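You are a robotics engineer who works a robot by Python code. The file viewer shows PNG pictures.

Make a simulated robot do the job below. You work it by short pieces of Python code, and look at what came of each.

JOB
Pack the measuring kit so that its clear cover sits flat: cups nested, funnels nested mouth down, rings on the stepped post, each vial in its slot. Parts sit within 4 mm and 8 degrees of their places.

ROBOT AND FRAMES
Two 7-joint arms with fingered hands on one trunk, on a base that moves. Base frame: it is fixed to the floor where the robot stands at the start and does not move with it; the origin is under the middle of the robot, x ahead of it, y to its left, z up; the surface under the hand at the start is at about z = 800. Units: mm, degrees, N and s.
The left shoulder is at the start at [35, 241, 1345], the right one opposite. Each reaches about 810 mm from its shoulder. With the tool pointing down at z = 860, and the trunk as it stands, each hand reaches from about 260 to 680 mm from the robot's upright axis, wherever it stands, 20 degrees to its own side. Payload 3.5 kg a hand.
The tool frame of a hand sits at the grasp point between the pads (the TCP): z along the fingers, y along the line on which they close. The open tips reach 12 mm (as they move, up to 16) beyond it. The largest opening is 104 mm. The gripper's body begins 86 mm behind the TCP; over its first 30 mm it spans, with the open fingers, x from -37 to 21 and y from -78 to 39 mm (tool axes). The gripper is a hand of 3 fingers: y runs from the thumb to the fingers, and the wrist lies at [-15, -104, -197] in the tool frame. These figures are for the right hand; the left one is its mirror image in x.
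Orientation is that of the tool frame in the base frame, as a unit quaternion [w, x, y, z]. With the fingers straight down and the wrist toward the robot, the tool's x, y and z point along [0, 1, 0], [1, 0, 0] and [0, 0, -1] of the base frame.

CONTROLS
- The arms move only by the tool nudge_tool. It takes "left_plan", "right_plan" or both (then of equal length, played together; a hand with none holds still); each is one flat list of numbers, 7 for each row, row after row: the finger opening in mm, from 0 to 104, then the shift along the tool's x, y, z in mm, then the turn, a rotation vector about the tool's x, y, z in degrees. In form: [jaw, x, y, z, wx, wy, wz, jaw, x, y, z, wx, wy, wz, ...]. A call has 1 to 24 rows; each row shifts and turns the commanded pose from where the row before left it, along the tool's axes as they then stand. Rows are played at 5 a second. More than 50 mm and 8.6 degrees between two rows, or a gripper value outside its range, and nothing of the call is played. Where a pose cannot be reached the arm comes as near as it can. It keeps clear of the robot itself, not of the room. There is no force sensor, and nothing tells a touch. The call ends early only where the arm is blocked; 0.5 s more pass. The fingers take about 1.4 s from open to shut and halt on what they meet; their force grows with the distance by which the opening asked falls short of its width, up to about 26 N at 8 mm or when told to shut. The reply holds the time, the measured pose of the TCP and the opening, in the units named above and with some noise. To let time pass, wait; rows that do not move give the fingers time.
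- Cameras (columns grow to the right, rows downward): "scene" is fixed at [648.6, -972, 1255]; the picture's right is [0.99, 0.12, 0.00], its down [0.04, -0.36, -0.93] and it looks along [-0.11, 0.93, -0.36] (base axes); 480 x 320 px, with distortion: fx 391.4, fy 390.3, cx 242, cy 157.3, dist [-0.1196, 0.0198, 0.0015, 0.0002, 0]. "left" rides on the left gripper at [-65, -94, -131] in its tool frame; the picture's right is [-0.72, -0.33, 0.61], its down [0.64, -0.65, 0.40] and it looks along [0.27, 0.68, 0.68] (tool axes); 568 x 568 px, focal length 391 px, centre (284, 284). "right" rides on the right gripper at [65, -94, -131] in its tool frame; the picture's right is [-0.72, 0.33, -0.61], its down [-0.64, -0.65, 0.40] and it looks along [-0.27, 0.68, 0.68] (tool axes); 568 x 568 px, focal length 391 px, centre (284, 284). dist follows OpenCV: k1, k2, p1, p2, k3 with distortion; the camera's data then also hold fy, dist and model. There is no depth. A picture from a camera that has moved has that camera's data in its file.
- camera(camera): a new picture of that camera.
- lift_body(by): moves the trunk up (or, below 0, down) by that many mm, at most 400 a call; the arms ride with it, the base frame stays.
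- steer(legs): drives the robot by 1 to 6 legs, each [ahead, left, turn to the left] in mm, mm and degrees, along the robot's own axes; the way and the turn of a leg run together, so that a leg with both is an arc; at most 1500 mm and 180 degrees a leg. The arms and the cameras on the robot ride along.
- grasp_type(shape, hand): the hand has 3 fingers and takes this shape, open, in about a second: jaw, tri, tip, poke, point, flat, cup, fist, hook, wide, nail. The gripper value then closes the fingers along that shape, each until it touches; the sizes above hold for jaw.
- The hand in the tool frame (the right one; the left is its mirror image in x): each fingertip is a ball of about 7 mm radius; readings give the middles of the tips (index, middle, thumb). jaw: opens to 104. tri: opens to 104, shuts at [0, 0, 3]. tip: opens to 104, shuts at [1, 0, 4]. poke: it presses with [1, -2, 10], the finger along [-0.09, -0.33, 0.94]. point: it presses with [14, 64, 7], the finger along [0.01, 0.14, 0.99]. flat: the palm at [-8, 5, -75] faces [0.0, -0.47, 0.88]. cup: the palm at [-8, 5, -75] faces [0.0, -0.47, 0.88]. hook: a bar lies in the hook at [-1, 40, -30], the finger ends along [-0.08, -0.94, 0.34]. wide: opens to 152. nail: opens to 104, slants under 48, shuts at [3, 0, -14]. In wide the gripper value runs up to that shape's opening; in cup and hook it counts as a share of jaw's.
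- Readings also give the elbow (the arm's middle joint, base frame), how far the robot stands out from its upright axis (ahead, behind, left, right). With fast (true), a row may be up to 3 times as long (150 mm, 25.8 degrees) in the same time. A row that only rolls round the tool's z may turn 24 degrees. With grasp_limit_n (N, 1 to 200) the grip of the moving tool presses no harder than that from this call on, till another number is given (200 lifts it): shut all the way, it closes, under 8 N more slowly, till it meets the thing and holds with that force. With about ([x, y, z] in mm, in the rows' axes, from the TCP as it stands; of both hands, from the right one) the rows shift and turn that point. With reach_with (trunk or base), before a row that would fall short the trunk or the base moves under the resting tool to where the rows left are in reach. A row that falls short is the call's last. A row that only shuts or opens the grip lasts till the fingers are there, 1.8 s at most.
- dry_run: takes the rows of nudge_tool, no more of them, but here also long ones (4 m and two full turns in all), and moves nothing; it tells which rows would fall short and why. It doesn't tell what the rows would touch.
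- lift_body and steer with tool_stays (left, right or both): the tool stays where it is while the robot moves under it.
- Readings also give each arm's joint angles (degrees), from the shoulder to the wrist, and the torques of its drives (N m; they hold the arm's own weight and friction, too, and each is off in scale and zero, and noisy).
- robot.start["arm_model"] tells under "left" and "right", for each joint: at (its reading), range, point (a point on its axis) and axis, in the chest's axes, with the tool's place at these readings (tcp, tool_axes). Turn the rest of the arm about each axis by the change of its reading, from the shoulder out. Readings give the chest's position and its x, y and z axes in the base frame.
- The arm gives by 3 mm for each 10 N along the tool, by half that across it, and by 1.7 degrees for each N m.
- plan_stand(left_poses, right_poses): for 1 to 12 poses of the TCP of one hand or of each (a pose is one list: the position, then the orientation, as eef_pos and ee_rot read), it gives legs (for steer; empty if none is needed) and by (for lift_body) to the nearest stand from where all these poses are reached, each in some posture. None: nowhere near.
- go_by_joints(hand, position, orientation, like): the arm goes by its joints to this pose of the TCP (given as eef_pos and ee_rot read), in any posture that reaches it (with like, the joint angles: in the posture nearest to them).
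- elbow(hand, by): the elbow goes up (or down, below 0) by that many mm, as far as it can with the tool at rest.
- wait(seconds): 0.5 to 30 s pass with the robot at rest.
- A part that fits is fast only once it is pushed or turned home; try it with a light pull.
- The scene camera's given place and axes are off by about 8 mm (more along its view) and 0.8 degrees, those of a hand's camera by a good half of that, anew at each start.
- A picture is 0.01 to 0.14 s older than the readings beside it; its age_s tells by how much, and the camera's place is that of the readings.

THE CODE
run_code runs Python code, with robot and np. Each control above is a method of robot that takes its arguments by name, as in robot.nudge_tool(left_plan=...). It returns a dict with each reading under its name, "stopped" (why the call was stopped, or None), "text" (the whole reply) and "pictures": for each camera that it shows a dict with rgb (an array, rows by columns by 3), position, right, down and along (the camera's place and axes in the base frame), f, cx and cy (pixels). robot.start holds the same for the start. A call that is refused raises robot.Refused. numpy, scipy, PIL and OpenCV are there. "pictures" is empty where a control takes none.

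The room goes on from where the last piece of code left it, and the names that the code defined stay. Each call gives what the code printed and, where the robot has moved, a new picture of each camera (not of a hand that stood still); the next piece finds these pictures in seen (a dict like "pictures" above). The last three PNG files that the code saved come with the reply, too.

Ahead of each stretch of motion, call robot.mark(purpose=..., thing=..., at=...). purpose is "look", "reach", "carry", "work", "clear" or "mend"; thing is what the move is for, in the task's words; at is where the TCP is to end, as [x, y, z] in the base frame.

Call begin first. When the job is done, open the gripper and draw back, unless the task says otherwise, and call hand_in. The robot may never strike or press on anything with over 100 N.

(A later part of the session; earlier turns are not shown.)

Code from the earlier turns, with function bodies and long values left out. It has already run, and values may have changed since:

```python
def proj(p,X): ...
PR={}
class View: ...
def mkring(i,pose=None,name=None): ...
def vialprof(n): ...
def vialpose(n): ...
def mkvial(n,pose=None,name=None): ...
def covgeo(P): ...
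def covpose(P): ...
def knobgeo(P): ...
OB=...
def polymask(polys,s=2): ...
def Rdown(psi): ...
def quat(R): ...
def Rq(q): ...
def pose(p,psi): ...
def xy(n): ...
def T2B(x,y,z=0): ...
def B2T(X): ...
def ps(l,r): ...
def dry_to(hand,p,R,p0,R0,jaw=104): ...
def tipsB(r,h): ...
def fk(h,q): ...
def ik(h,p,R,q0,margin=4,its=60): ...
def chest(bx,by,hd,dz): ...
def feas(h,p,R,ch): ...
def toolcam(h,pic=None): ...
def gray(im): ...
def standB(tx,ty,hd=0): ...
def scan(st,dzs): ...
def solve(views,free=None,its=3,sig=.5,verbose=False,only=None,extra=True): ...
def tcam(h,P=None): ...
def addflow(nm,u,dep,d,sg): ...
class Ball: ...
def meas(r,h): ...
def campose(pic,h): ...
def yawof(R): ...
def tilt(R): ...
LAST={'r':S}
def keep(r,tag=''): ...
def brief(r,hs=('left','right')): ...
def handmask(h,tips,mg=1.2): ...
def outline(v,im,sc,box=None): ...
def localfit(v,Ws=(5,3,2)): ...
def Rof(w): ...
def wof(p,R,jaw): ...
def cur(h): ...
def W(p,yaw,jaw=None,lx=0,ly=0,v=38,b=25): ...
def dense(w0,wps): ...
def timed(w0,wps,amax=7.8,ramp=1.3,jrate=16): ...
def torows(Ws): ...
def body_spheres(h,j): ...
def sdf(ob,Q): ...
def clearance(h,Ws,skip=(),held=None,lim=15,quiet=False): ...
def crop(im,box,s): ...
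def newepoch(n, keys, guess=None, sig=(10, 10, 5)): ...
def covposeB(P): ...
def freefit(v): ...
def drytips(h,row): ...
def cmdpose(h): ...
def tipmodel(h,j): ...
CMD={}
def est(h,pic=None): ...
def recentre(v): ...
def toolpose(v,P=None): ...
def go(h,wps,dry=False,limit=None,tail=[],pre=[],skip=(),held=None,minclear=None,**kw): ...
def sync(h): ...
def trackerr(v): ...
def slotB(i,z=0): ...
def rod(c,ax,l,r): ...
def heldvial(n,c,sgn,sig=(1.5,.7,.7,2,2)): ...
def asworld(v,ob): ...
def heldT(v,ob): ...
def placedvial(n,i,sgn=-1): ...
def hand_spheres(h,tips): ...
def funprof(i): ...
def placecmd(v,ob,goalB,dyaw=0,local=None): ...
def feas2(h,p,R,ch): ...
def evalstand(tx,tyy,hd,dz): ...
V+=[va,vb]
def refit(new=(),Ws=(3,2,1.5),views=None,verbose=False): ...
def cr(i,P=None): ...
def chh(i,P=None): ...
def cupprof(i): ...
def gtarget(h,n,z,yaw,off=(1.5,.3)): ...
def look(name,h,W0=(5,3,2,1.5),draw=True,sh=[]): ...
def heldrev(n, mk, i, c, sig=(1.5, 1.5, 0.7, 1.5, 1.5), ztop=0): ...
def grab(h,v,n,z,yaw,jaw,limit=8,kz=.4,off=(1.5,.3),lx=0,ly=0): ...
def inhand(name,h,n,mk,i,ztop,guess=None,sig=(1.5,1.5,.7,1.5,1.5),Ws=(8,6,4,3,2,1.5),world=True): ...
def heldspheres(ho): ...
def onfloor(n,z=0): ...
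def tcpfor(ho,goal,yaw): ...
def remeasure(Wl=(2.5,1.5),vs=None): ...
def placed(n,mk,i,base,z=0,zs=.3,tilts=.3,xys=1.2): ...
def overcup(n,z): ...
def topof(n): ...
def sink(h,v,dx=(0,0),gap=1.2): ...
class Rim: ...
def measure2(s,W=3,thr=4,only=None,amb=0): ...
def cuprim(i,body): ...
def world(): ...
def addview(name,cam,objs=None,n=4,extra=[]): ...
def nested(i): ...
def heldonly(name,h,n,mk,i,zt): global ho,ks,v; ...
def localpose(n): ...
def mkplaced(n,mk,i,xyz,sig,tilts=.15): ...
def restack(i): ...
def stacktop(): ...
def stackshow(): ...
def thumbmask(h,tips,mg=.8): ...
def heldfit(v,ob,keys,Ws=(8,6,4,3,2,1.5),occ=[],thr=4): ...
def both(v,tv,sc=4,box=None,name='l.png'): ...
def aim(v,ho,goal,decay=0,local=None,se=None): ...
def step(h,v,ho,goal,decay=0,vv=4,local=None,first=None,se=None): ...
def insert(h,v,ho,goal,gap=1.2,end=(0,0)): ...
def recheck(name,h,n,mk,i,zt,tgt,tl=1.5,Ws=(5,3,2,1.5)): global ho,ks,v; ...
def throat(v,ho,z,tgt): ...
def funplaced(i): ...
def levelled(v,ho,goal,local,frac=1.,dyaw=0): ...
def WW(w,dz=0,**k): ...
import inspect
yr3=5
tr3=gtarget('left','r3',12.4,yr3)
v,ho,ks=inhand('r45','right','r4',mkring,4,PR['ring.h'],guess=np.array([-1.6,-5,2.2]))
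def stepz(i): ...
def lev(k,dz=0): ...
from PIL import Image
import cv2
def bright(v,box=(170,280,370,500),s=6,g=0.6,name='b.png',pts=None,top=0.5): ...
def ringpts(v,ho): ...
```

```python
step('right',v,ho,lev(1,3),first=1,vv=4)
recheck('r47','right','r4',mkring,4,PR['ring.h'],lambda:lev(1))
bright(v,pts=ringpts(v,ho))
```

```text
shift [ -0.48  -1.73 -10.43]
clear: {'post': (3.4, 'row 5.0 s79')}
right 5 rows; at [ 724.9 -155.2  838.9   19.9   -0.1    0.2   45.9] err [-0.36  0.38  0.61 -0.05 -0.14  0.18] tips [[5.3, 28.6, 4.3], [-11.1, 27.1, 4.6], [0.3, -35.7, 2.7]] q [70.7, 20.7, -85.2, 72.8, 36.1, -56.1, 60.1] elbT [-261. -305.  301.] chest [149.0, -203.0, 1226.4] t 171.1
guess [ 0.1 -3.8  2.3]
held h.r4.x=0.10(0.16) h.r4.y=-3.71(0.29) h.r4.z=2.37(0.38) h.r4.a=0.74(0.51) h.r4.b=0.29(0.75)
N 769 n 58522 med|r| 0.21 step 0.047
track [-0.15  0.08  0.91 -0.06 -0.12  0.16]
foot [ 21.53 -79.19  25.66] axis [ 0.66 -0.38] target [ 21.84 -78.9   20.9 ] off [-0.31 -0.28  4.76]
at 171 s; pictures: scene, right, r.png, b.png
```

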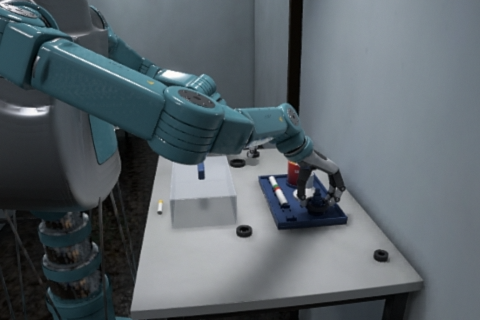

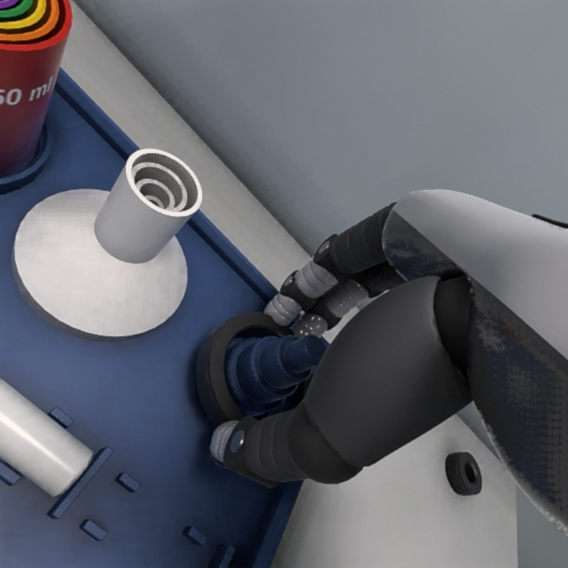

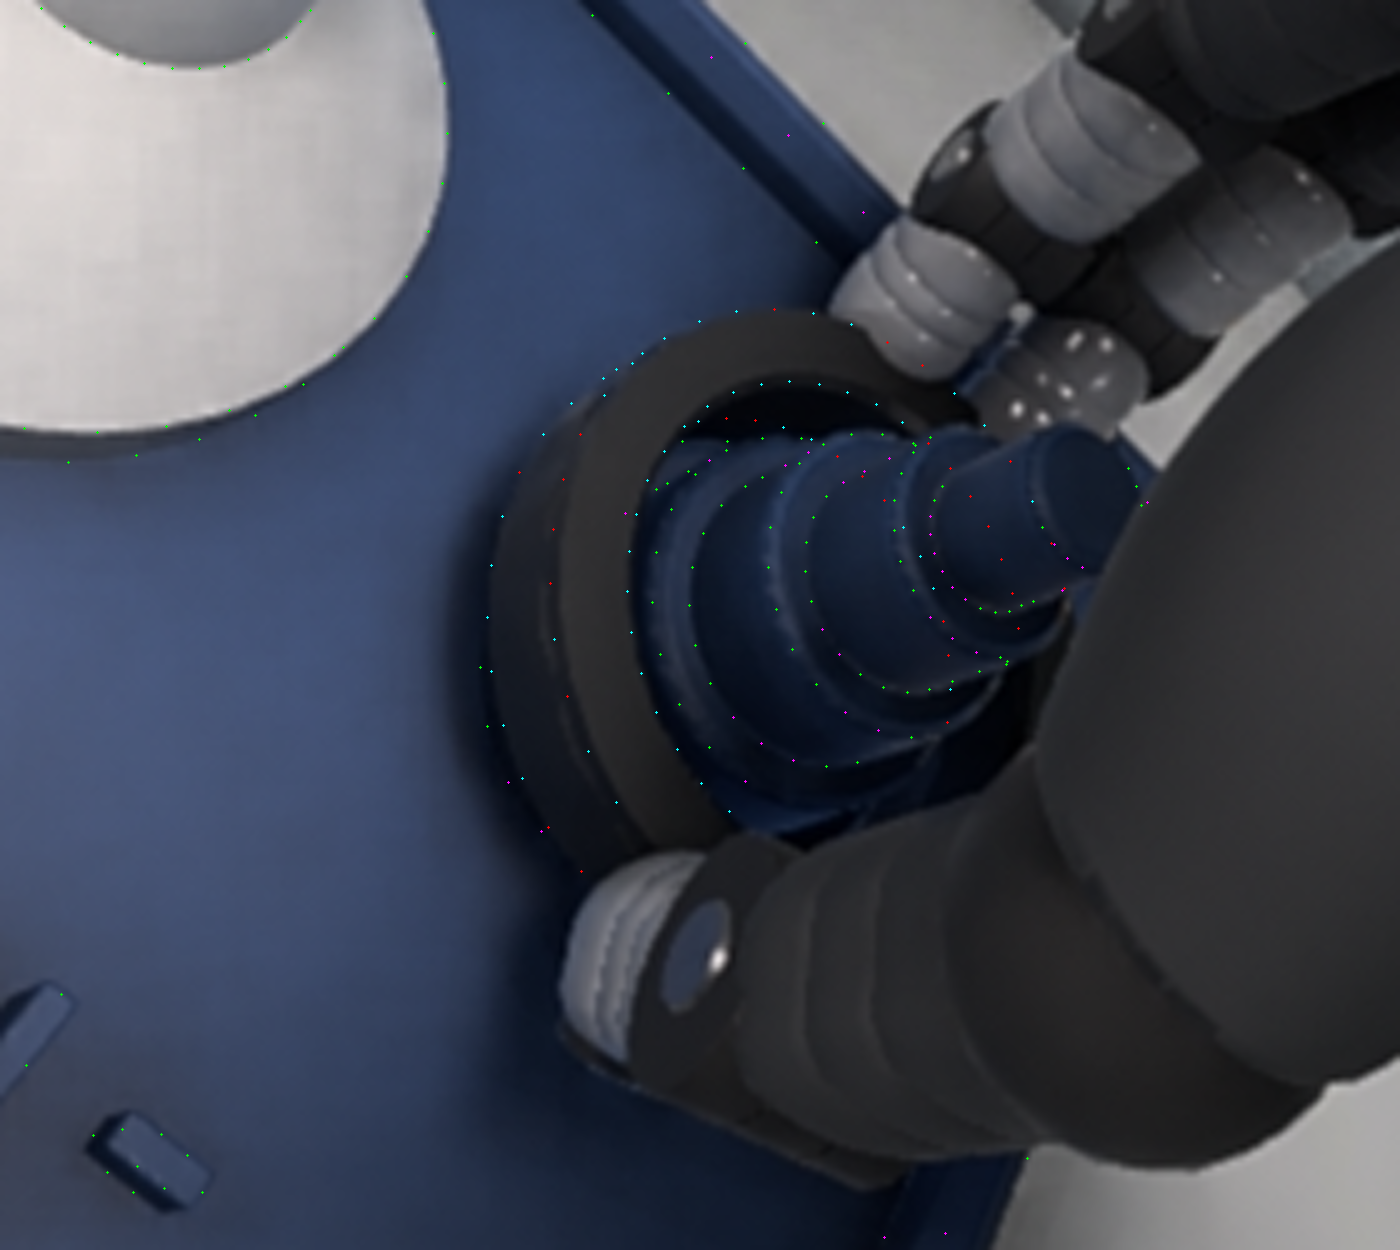

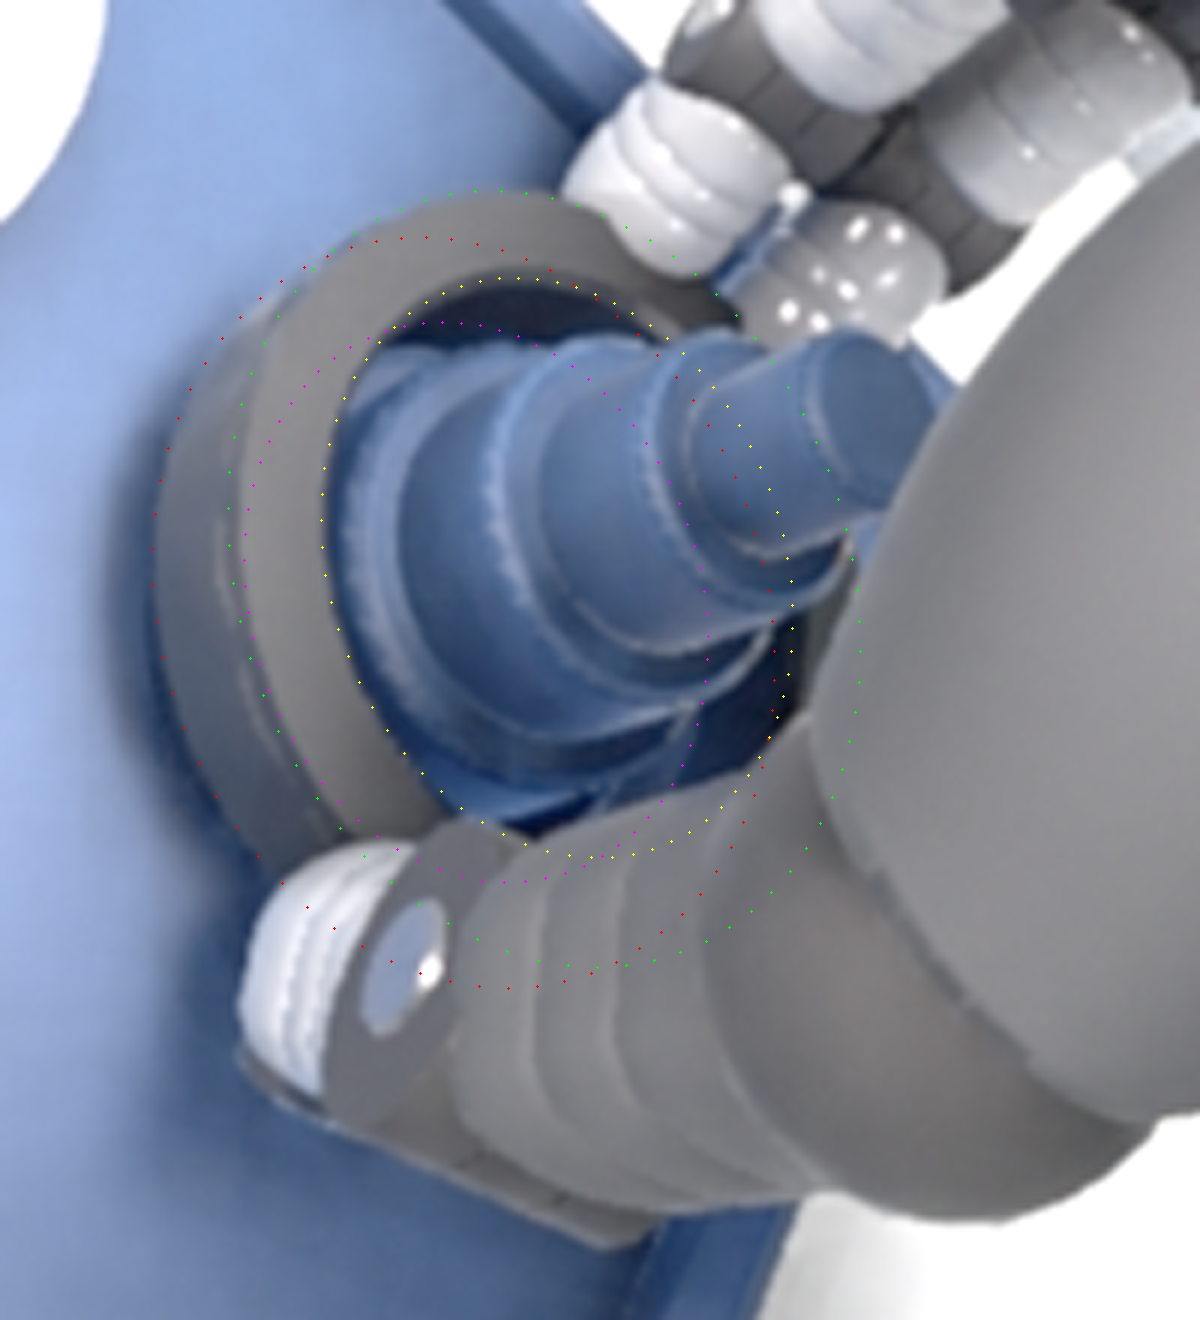

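```python
step('right',v,ho,lev(0,1.3),first=2,vv=4.5)
recheck('r48','right','r4',mkring,4,PR['ring.h'],lambda:lev(0))
bright(v,pts=ringpts(v,ho))
```

```text
shift [  0.23   0.35 -14.44]
clear: {'tray': (2.2, 'row 5.0 s23'), 'post': (-0.6, 'row 4.8 s79'), 'table': (11.3, 'row 5.0 s23')}
right 5 rows; at [ 724.2 -154.7  825.1   20.    -0.2    0.3   45.8] err [-1.33  0.52  1.2  -0.01 -0.16  0.26] tips [[7.0, 27.1, 4.3], [-10.8, 25.9, 4.7], [0.3, -35.7, 2.7]] q [69.3, 20.0, -85.3, 71.0, 34.9, -54.4, 60.3] elbT [-262. -305.  291.] chest [149.0, -202.8, 1226.4] t 172.6
guess [ 0.1 -3.7  2.4]
held h.r4.x=0.01(0.15) h.r4.y=-3.69(0.25) h.r4.z=2.44(0.37) h.r4.a=0.93(0.66) h.r4.b=-0.12(0.69)
N 775 n 58971 med|r| 0.21 step 0.046
track [-1.21 -0.03  0.8  -0.03 -0.14  0.22]
foot [ 20.79 -78.9   11.02] axis [ 0.8  -0.02] target [ 21.84 -78.9    9.92] off [-1.05 -0.    1.1 ]
at 173 s; pictures: scene, right, r.png, b.png
```

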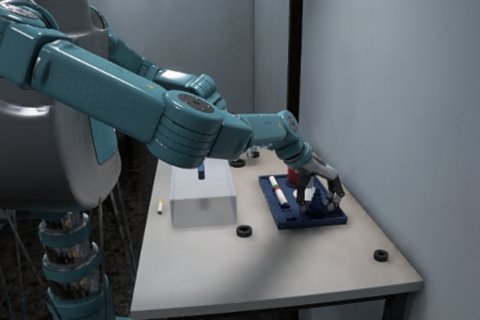

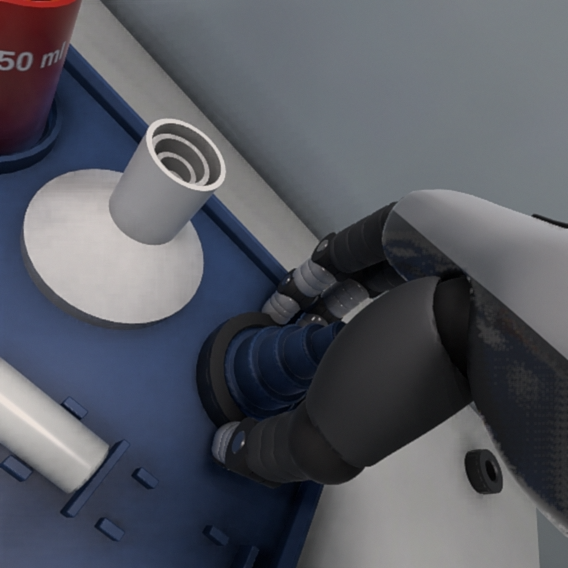

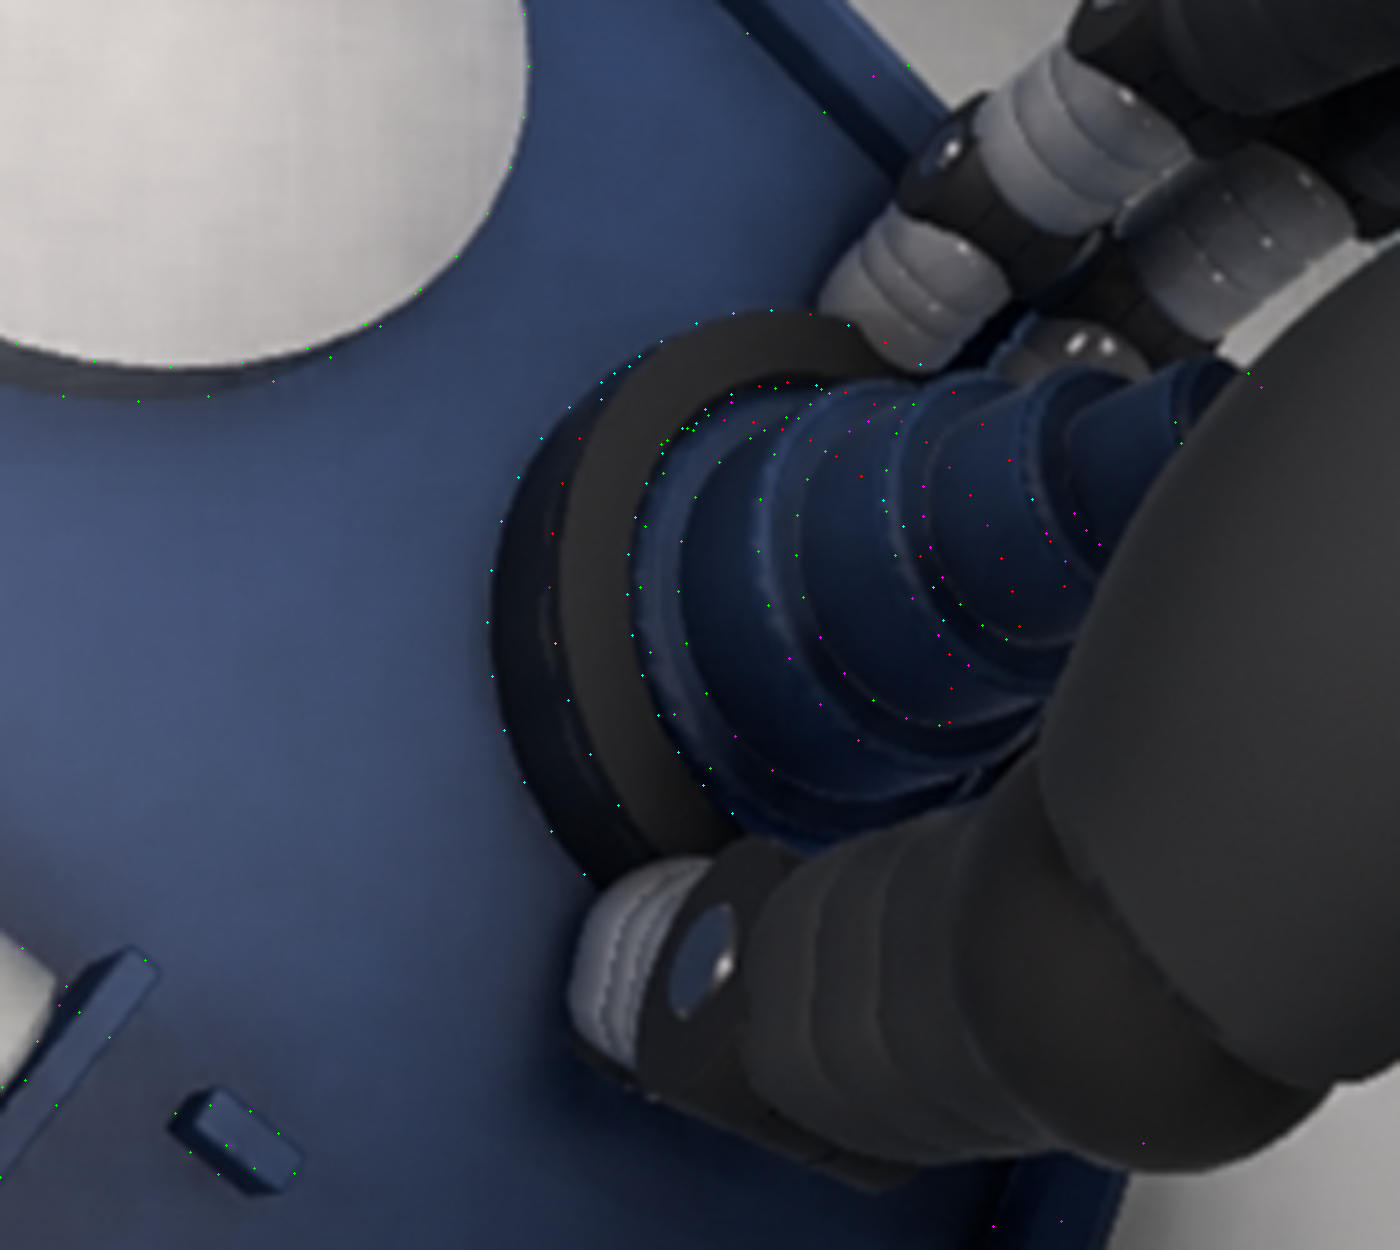

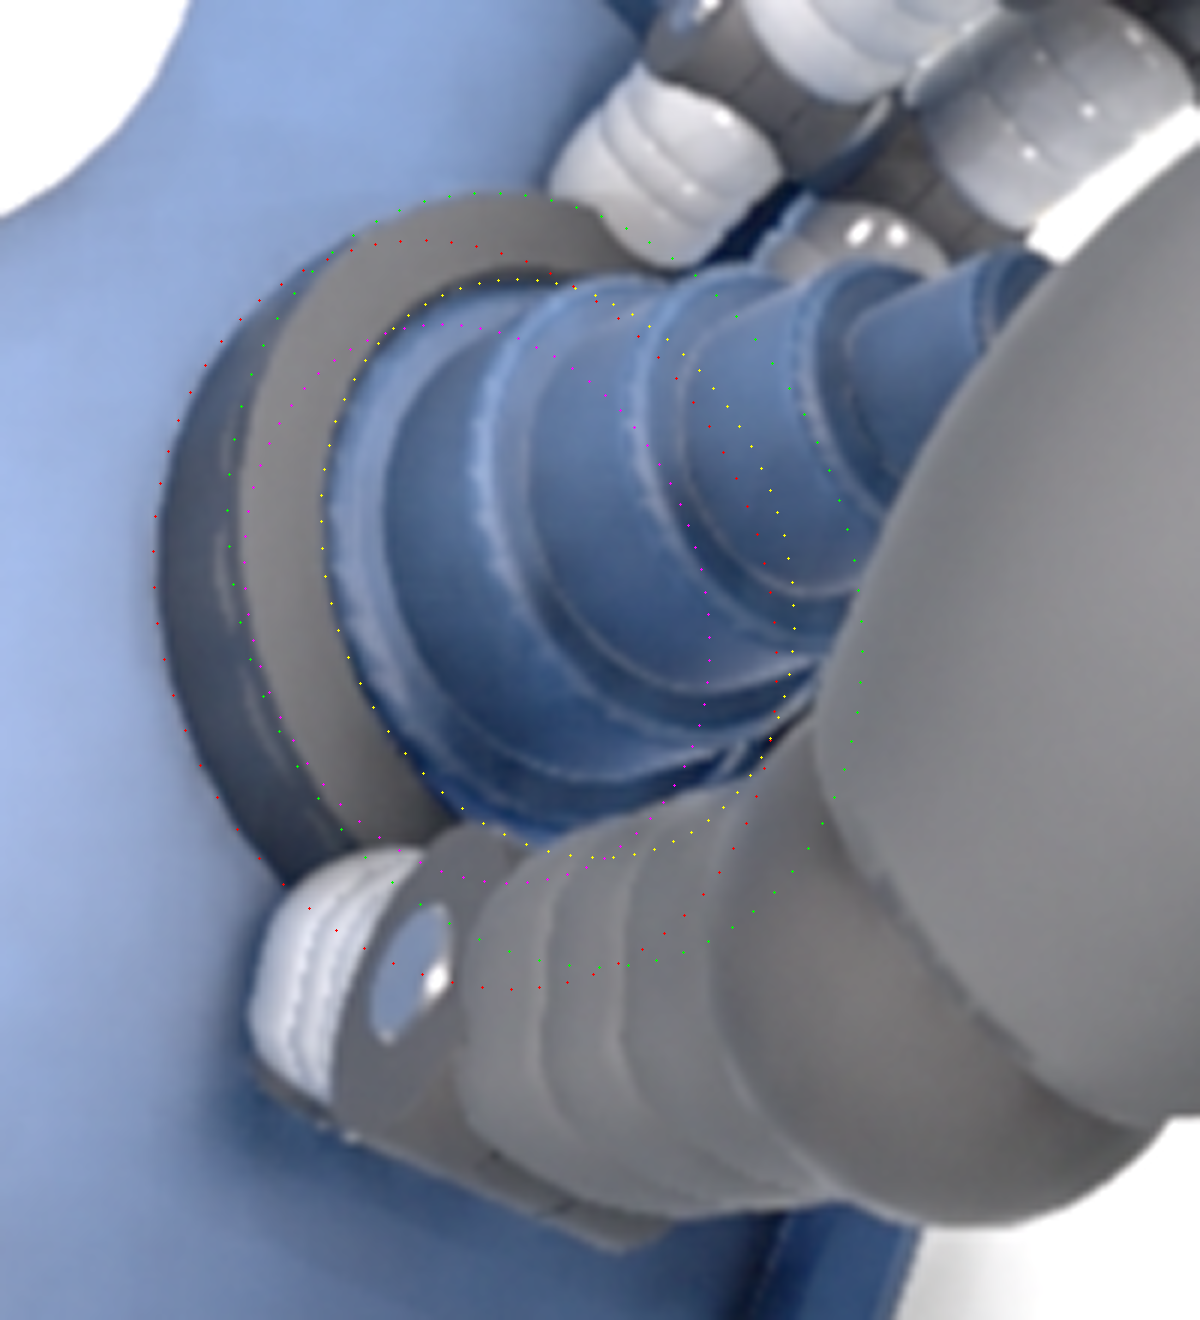

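```python
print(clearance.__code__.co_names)
c=CMD['right']
wp=T2B(-155,-220,75)
robot.mark(purpose="clear",thing="ring",at=[float(a) for a in wp])
go('right',[],tail=[67])
ob=mkplaced('r4',mkring,4,(PR['post.x'],PR['post.y'],0.85),(1.5,.5),tilts=.5)
v=look('r49','right',draw=False)
print({k:round(float(PR[k]),2) for k in PR if k.startswith(ob.tag)})
wps=[W(c[:3]+[0,0,72],20,67,v=26,b=14),W(T2B(-50,-150,100),18,56,v=40,b=40),W(wp,14,52,v=36)]
go('right',wps,dry=True)
```

```text
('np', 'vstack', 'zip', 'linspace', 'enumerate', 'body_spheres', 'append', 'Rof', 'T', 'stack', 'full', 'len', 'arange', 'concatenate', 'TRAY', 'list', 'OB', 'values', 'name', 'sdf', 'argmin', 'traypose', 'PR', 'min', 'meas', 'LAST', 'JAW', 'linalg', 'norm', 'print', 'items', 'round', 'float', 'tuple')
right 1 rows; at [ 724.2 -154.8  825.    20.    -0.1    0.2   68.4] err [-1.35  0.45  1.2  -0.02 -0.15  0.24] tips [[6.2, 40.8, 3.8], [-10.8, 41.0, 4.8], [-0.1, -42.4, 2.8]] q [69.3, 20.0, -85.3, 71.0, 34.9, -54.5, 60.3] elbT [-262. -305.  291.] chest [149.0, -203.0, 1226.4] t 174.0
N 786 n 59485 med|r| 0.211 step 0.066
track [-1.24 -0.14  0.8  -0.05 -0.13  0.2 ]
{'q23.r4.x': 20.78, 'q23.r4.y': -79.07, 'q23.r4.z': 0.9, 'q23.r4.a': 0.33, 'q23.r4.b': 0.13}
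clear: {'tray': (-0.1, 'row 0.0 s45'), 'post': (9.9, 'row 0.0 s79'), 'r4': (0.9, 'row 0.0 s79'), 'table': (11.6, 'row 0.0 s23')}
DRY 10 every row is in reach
at 174 s; pictures: scene, right
```

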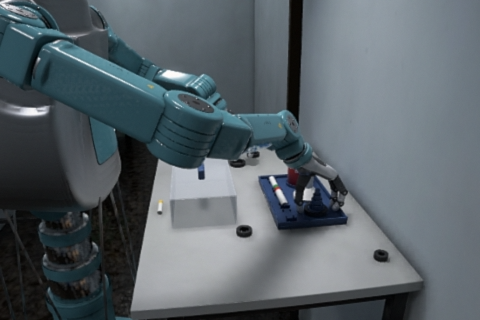

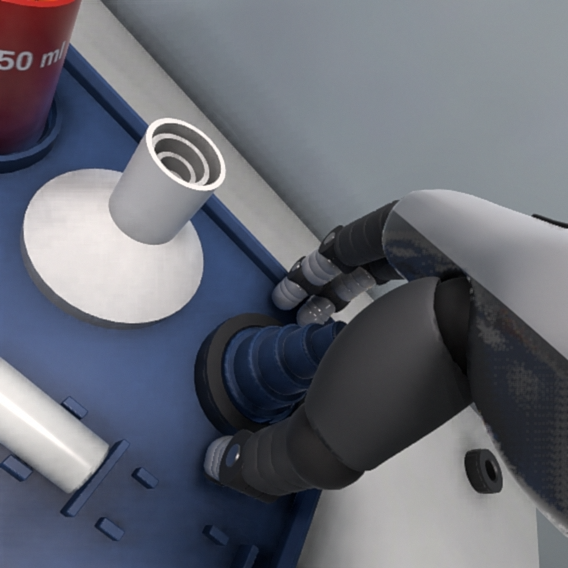

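```python
go('right',wps)
vl=look('l36','left',draw=False)
robot.mark(purpose="reach",thing="ring",at=[float(a) for a in tr3])
grab('left',vl,'r3',12.2,yr3,66,off=(1.5,-2))
OB.pop('r3',None)
tips=np.array(LAST['r']['left_fingertips']) if 'left_fingertips' in LAST['r'] else None
print(tips,[k for k in LAST['r'] if 'tip' in k])
```

```text
clear: {'tray': (-0.1, 'row 0.0 s45'), 'post': (9.9, 'row 0.0 s79'), 'r4': (0.9, 'row 0.0 s79'), 'table': (11.6, 'row 0.0 s23')}
right 10 rows; at [ 583.2 -337.8  876.7   14.     0.     0.3   51.7] err [-1.2  -1.77  0.74  0.02  0.03  0.28] tips [[5.5, 33.0, 4.2], [-10.3, 33.2, 4.2], [-0.2, -33.9, 2.6]] q [63.3, 62.4, -85.9, 128.5, 25.5, -68.6, 78.3] elbT [-385. -479.  335.] chest [149.2, -203.1, 1225.9] t 176.4
N 792 n 59752 med|r| 0.211 step 0.064
track [ 0.3   1.12 -1.27 -0.19 -0.06 -0.12]
clear: {'table': (1.3, 'row 4.0 s23')}
left 6 rows; at [502.2 139.5 813.7   4.8  -0.1  -0.2  42.9] err [ 1.65 -0.01  0.05 -0.17 -0.1  -0.25] tips [[-5.5, 25.8, 4.2], [11.3, 27.5, 3.7], [-0.6, -32.0, 3.0]] q [33.0, 53.6, -53.6, 111.7, 25.5, -57.0, 48.1] elbT [-420.  483.  252.] chest [150.0, -203.9, 1227.3] t 179.0
[[ -5.5  25.8   4.2]
 [ 11.3  27.5   3.7]
 [ -0.6 -32.    3. ]] ['left_fingertips', 'right_fingertips']
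at 179 s; pictures: scene, right, left
```

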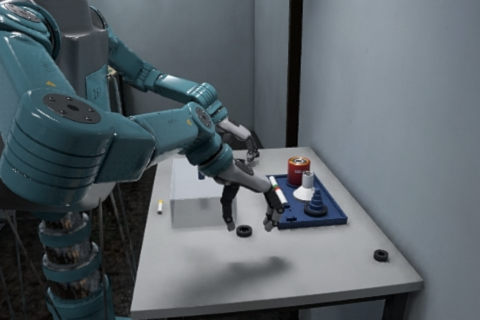

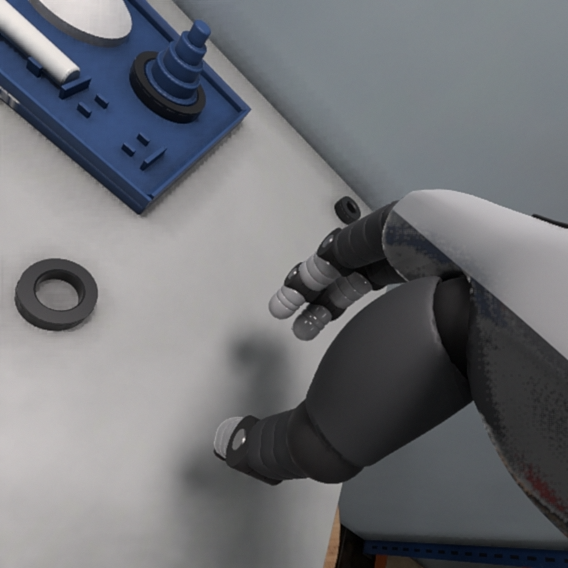

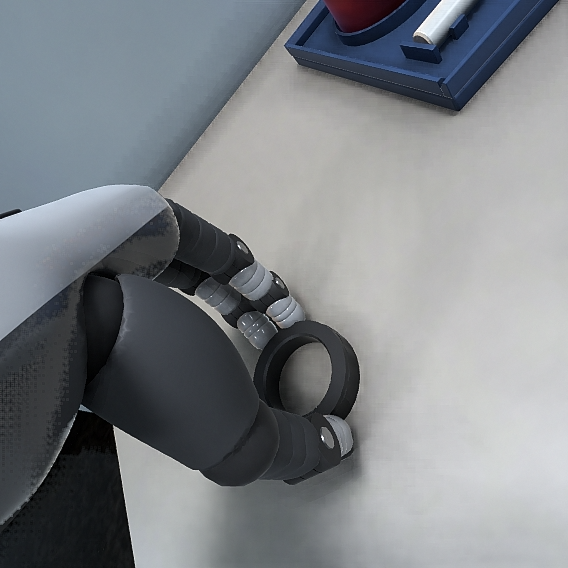

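```python
v,ho,ks=inhand('l37','left','r3',mkring,3,PR['ring.h'],guess=np.array([1.5,-2.5,2.2]))
c=CMD['left']
for yp in (-16,-6,4,14):
    tp=tcpfor(ho,lev(3,2.5),yp)
    zt=800.9+100
    wps=[W(c[:3]+[0,0,18],yr3,v=16,b=10),W(T2B(-85,190,108),yr3,v=36,b=40),W(T2B(-35,-10,108),yp,v=42,b=35),W([tp[0],tp[1],zt],yp,v=30,b=10),W(tp,yp,v=14)]
    print(yp,B2T(tp))
    go('left',wps+[W(tp-[0,0,24],yp,v=14)],dry=True,held=heldspheres(ho))
```

```text
guess [ 1.5 -2.5  2.2]
held h.r3.x=2.45(0.20) h.r3.y=-3.04(0.36) h.r3.z=2.25(0.53) h.r3.a=-0.17(0.46) h.r3.b=0.42(0.49)
N 798 n 59885 med|r| 0.21 step 0.044
track [ 1.48  0.19 -0.23 -0.17 -0.07 -0.22]
-16 [ 23.18497249 -82.58211177  59.59354848]
clear: {'tray': (13.8, 'row 18.0 s111'), 'post': (1.1, 'row 16.8 s143'), 'r4': (2.7, 'row 18.0 s109'), 'table': (-0.0, 'row 0.0 s111')}
DRY 18 every row is in reach
-6 [ 23.80574024 -82.2932327   59.59354848]
clear: {'tray': (13.8, 'row 18.0 s111'), 'post': (1.1, 'row 16.8 s143'), 'r4': (2.7, 'row 18.0 s109'), 'table': (-0.0, 'row 0.0 s111')}
DRY 18 every row is in reach
4 [ 24.3669138  -81.90094717  59.59354848]
clear: {'tray': (13.8, 'row 18.0 s111'), 'post': (1.1, 'row 16.8 s143'), 'r4': (2.8, 'row 18.0 s109'), 'table': (-0.0, 'row 0.0 s111')}
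DRY 18 every row is in reach
14 [ 24.85144221 -81.41717456  59.59354848]
clear: {'tray': (13.8, 'row 18.0 s111'), 'post': (1.1, 'row 16.8 s143'), 'r4': (2.8, 'row 18.0 s109'), 'table': (-0.0, 'row 0.0 s111')}
DRY 18 every row is in reach
at 179 s; pictures: scene, l.png
```

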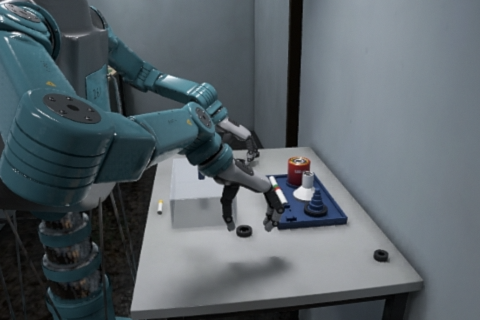

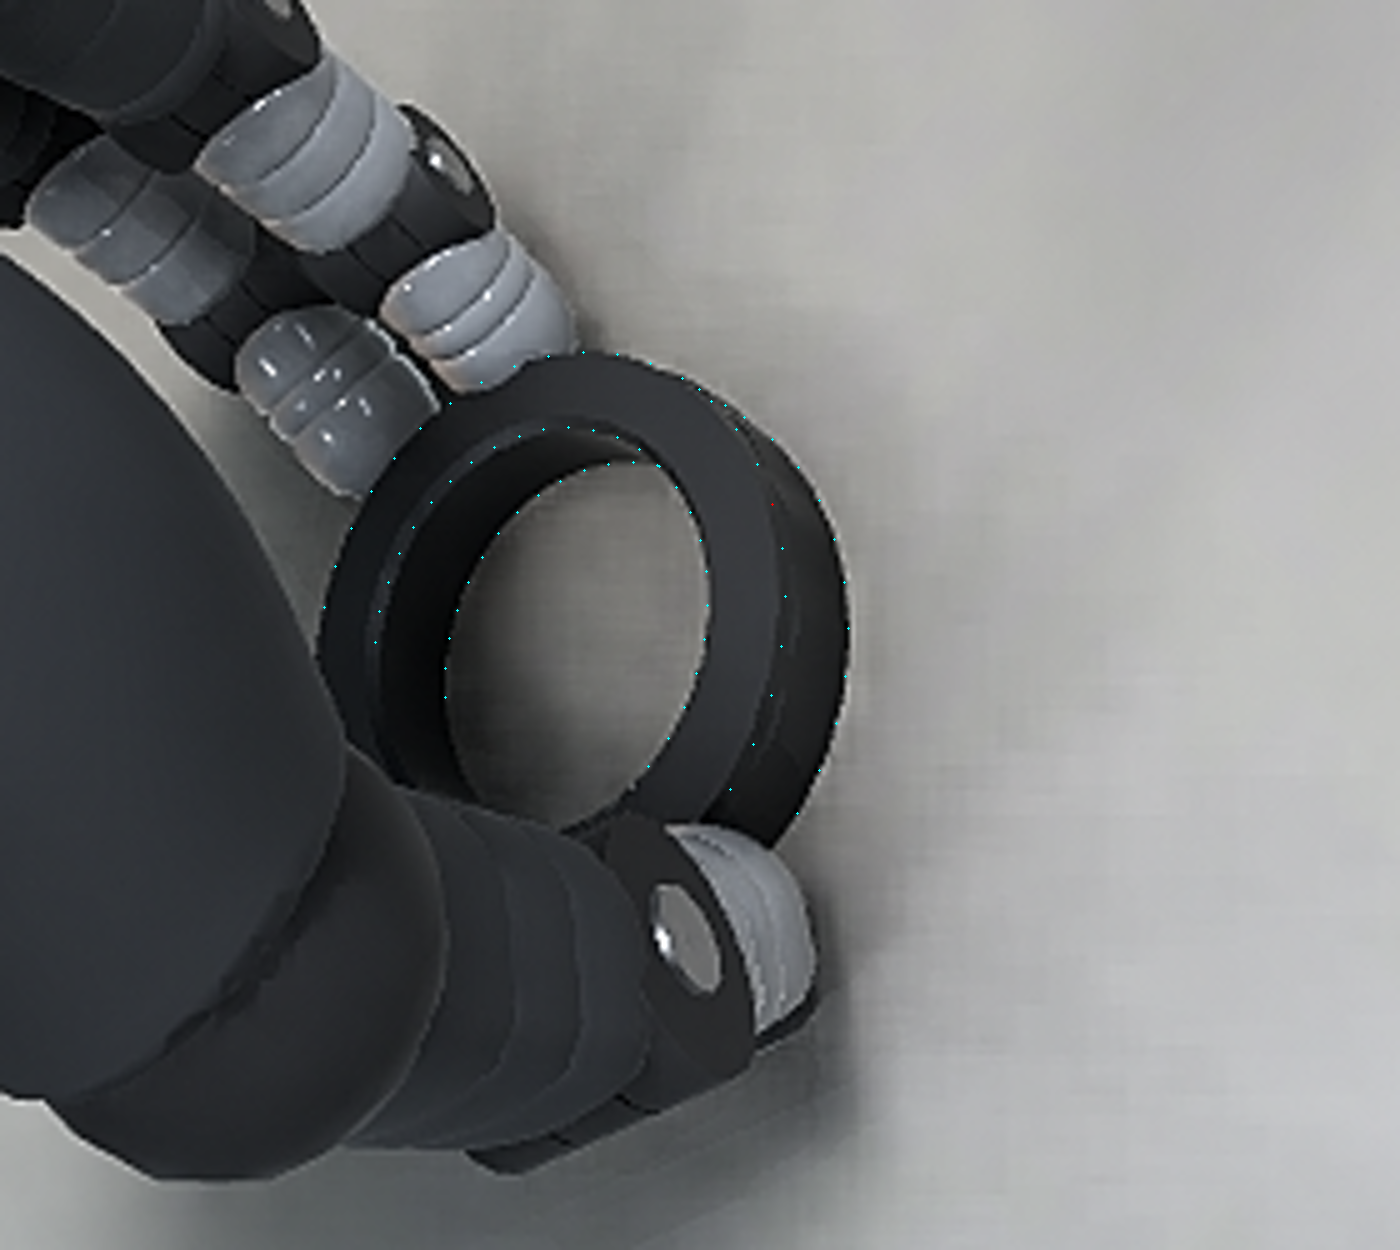

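```python
yp=-4
tp=tcpfor(ho,lev(3,2.5),yp)
wps=[W(c[:3]+[0,0,18],yr3,v=16,b=10),W(T2B(-85,190,108),yr3,v=36,b=40),W(T2B(-35,-10,108),yp,v=42,b=35),W([tp[0],tp[1],zt],yp,v=30,b=10),W(tp,yp,v=14)]
robot.mark(purpose="carry",thing="ring",at=[float(tp[0]),float(tp[1]),float(tp[2])-25])
go('left',wps,held=heldspheres(ho))
recheck('l38','left','r3',mkring,3,PR['ring.h'],lambda:lev(2))
LB=(200,280,400,500)
bright(v,box=LB,pts=ringpts(v,ho))
```

```text
clear: {'post': (5.2, 'row 16.0 s143'), 'table': (-0.0, 'row 0.0 s111')}
left 16 rows; at [ 724.2 -159.2  861.    -4.     0.2   -0.1   39.7] err [-0.32 -0.19  0.46 -0.02  0.15 -0.1 ] tips [[-5.5, 25.8, 4.2], [11.0, 25.7, 3.8], [0.6, -30.0, 3.0]] q [73.2, -11.7, -81.5, 40.6, 39.7, -52.3, 45.1] elbT [-258.  166.  313.] chest [150.0, -203.8, 1227.1] t 182.7
guess [ 2.5 -3.   2.3]
held h.r3.x=2.48(0.15) h.r3.y=-1.72(0.28) h.r3.z=2.23(0.36) h.r3.a=-0.72(0.51) h.r3.b=-1.27(0.54)
N 804 n 60374 med|r| 0.21 step 0.045
track [-0.25 -0.21  0.75  0.01  0.13 -0.05]
foot [ 22.79 -79.74  47.86] axis [-0.15  1.44] target [ 21.85 -78.89  32.74] off [ 0.94 -0.85 15.12]
at 183 s; pictures: scene, left, l.png, b.png
```

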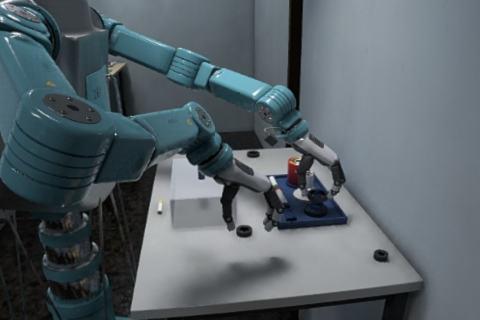

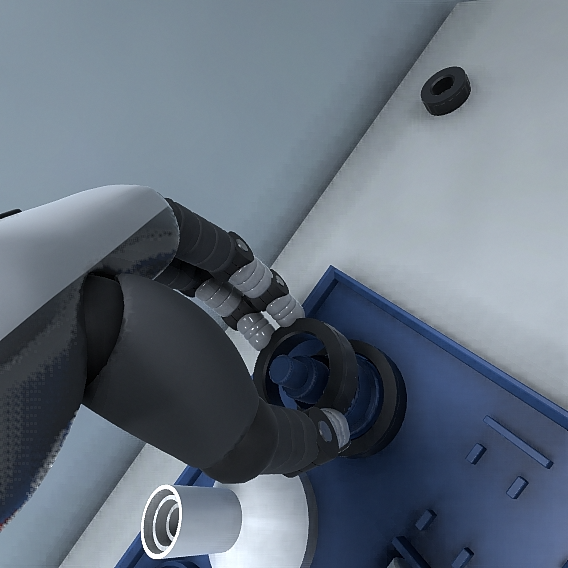

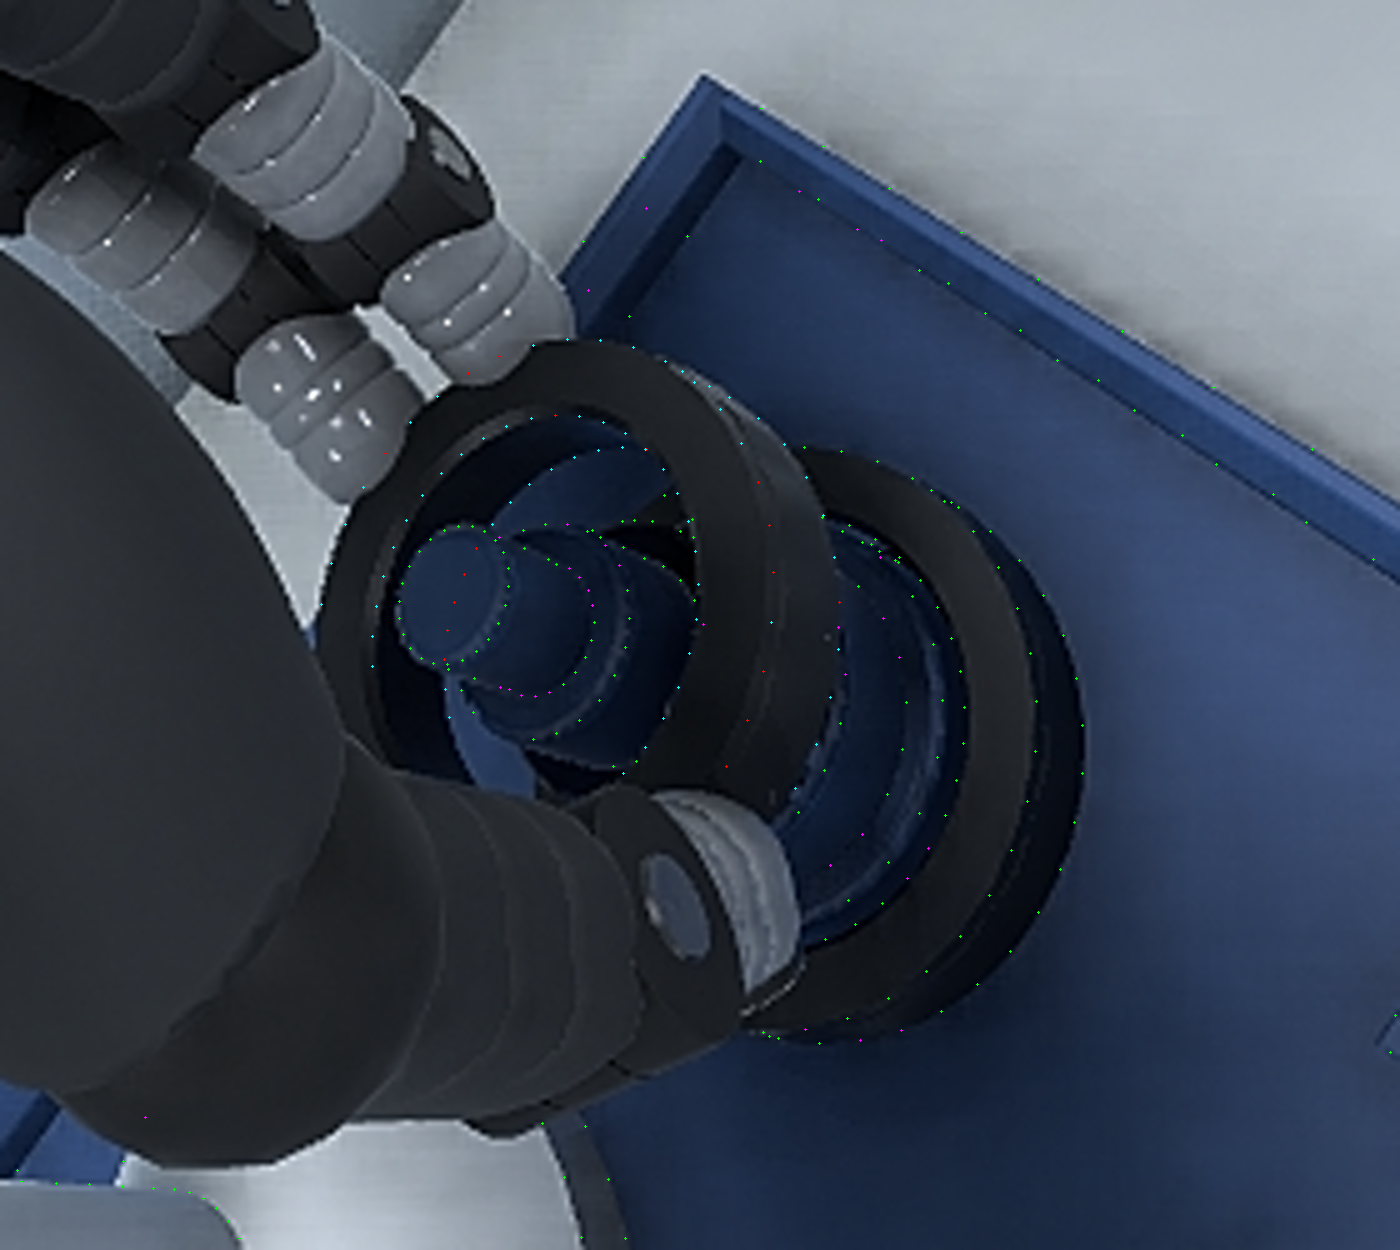

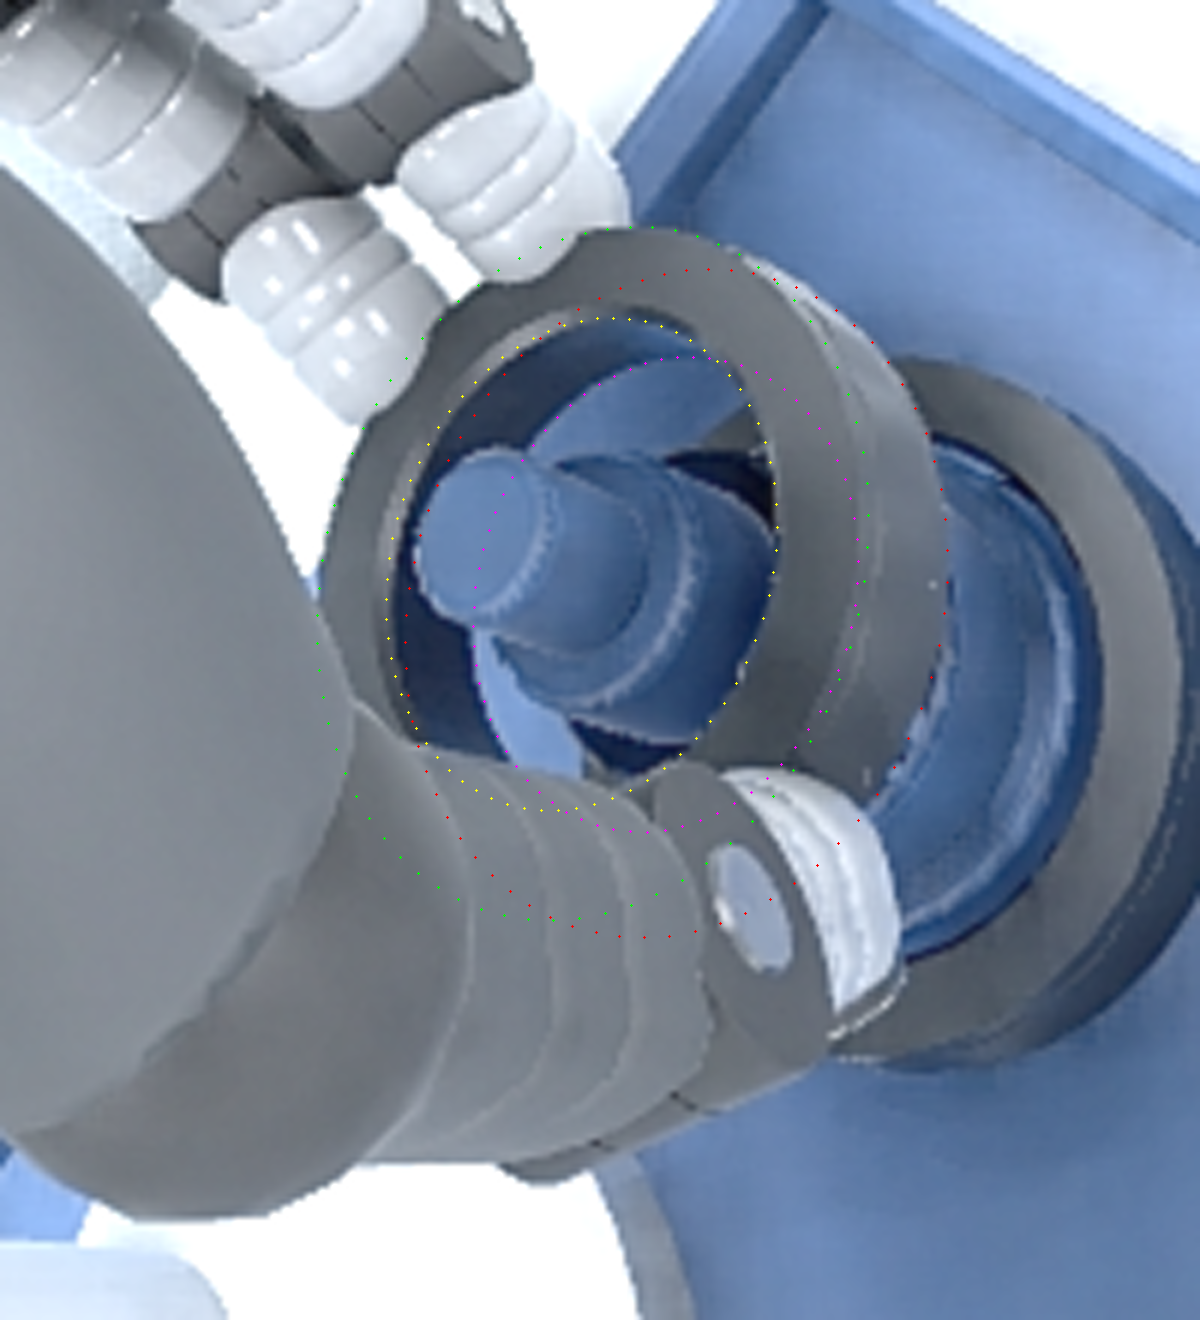

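```python
step('left',v,ho,lev(2,3),first=1,vv=4.5)
recheck('l39','left','r3',mkring,3,PR['ring.h'],lambda:lev(2))
```

```text
shift [ -1.12   0.6  -12.12]
clear: {'post': (5.6, 'row 5.0 s79')}
left 5 rows; at [ 722.5 -158.8  848.1   -4.     0.1   -0.    39.7] err [-0.96 -0.44 -0.33  0.01  0.13 -0.01] tips [[-5.5, 25.8, 4.2], [11.0, 25.7, 3.8], [0.6, -30.0, 3.0]] q [71.9, -12.1, -81.7, 39.1, 38.9, -50.7, 45.0] elbT [-260.  163.  308.] chest [150.0, -203.8, 1227.1] t 184.2
guess [ 2.5 -1.7  2.2]
held h.r3.x=2.23(0.16) h.r3.y=-1.37(0.30) h.r3.z=2.22(0.37) h.r3.a=-0.16(0.60) h.r3.b=0.27(0.67)
N 810 n 60855 med|r| 0.21 step 0.046
track [-1.07 -0.01  0.07  0.03  0.08 -0.01]
foot [ 21.35 -78.54  35.09] axis [-0.16 -0.23] target [ 21.85 -78.89  32.75] off [-0.5   0.35  2.34]
at 184 s; pictures: scene, left, l.png
```

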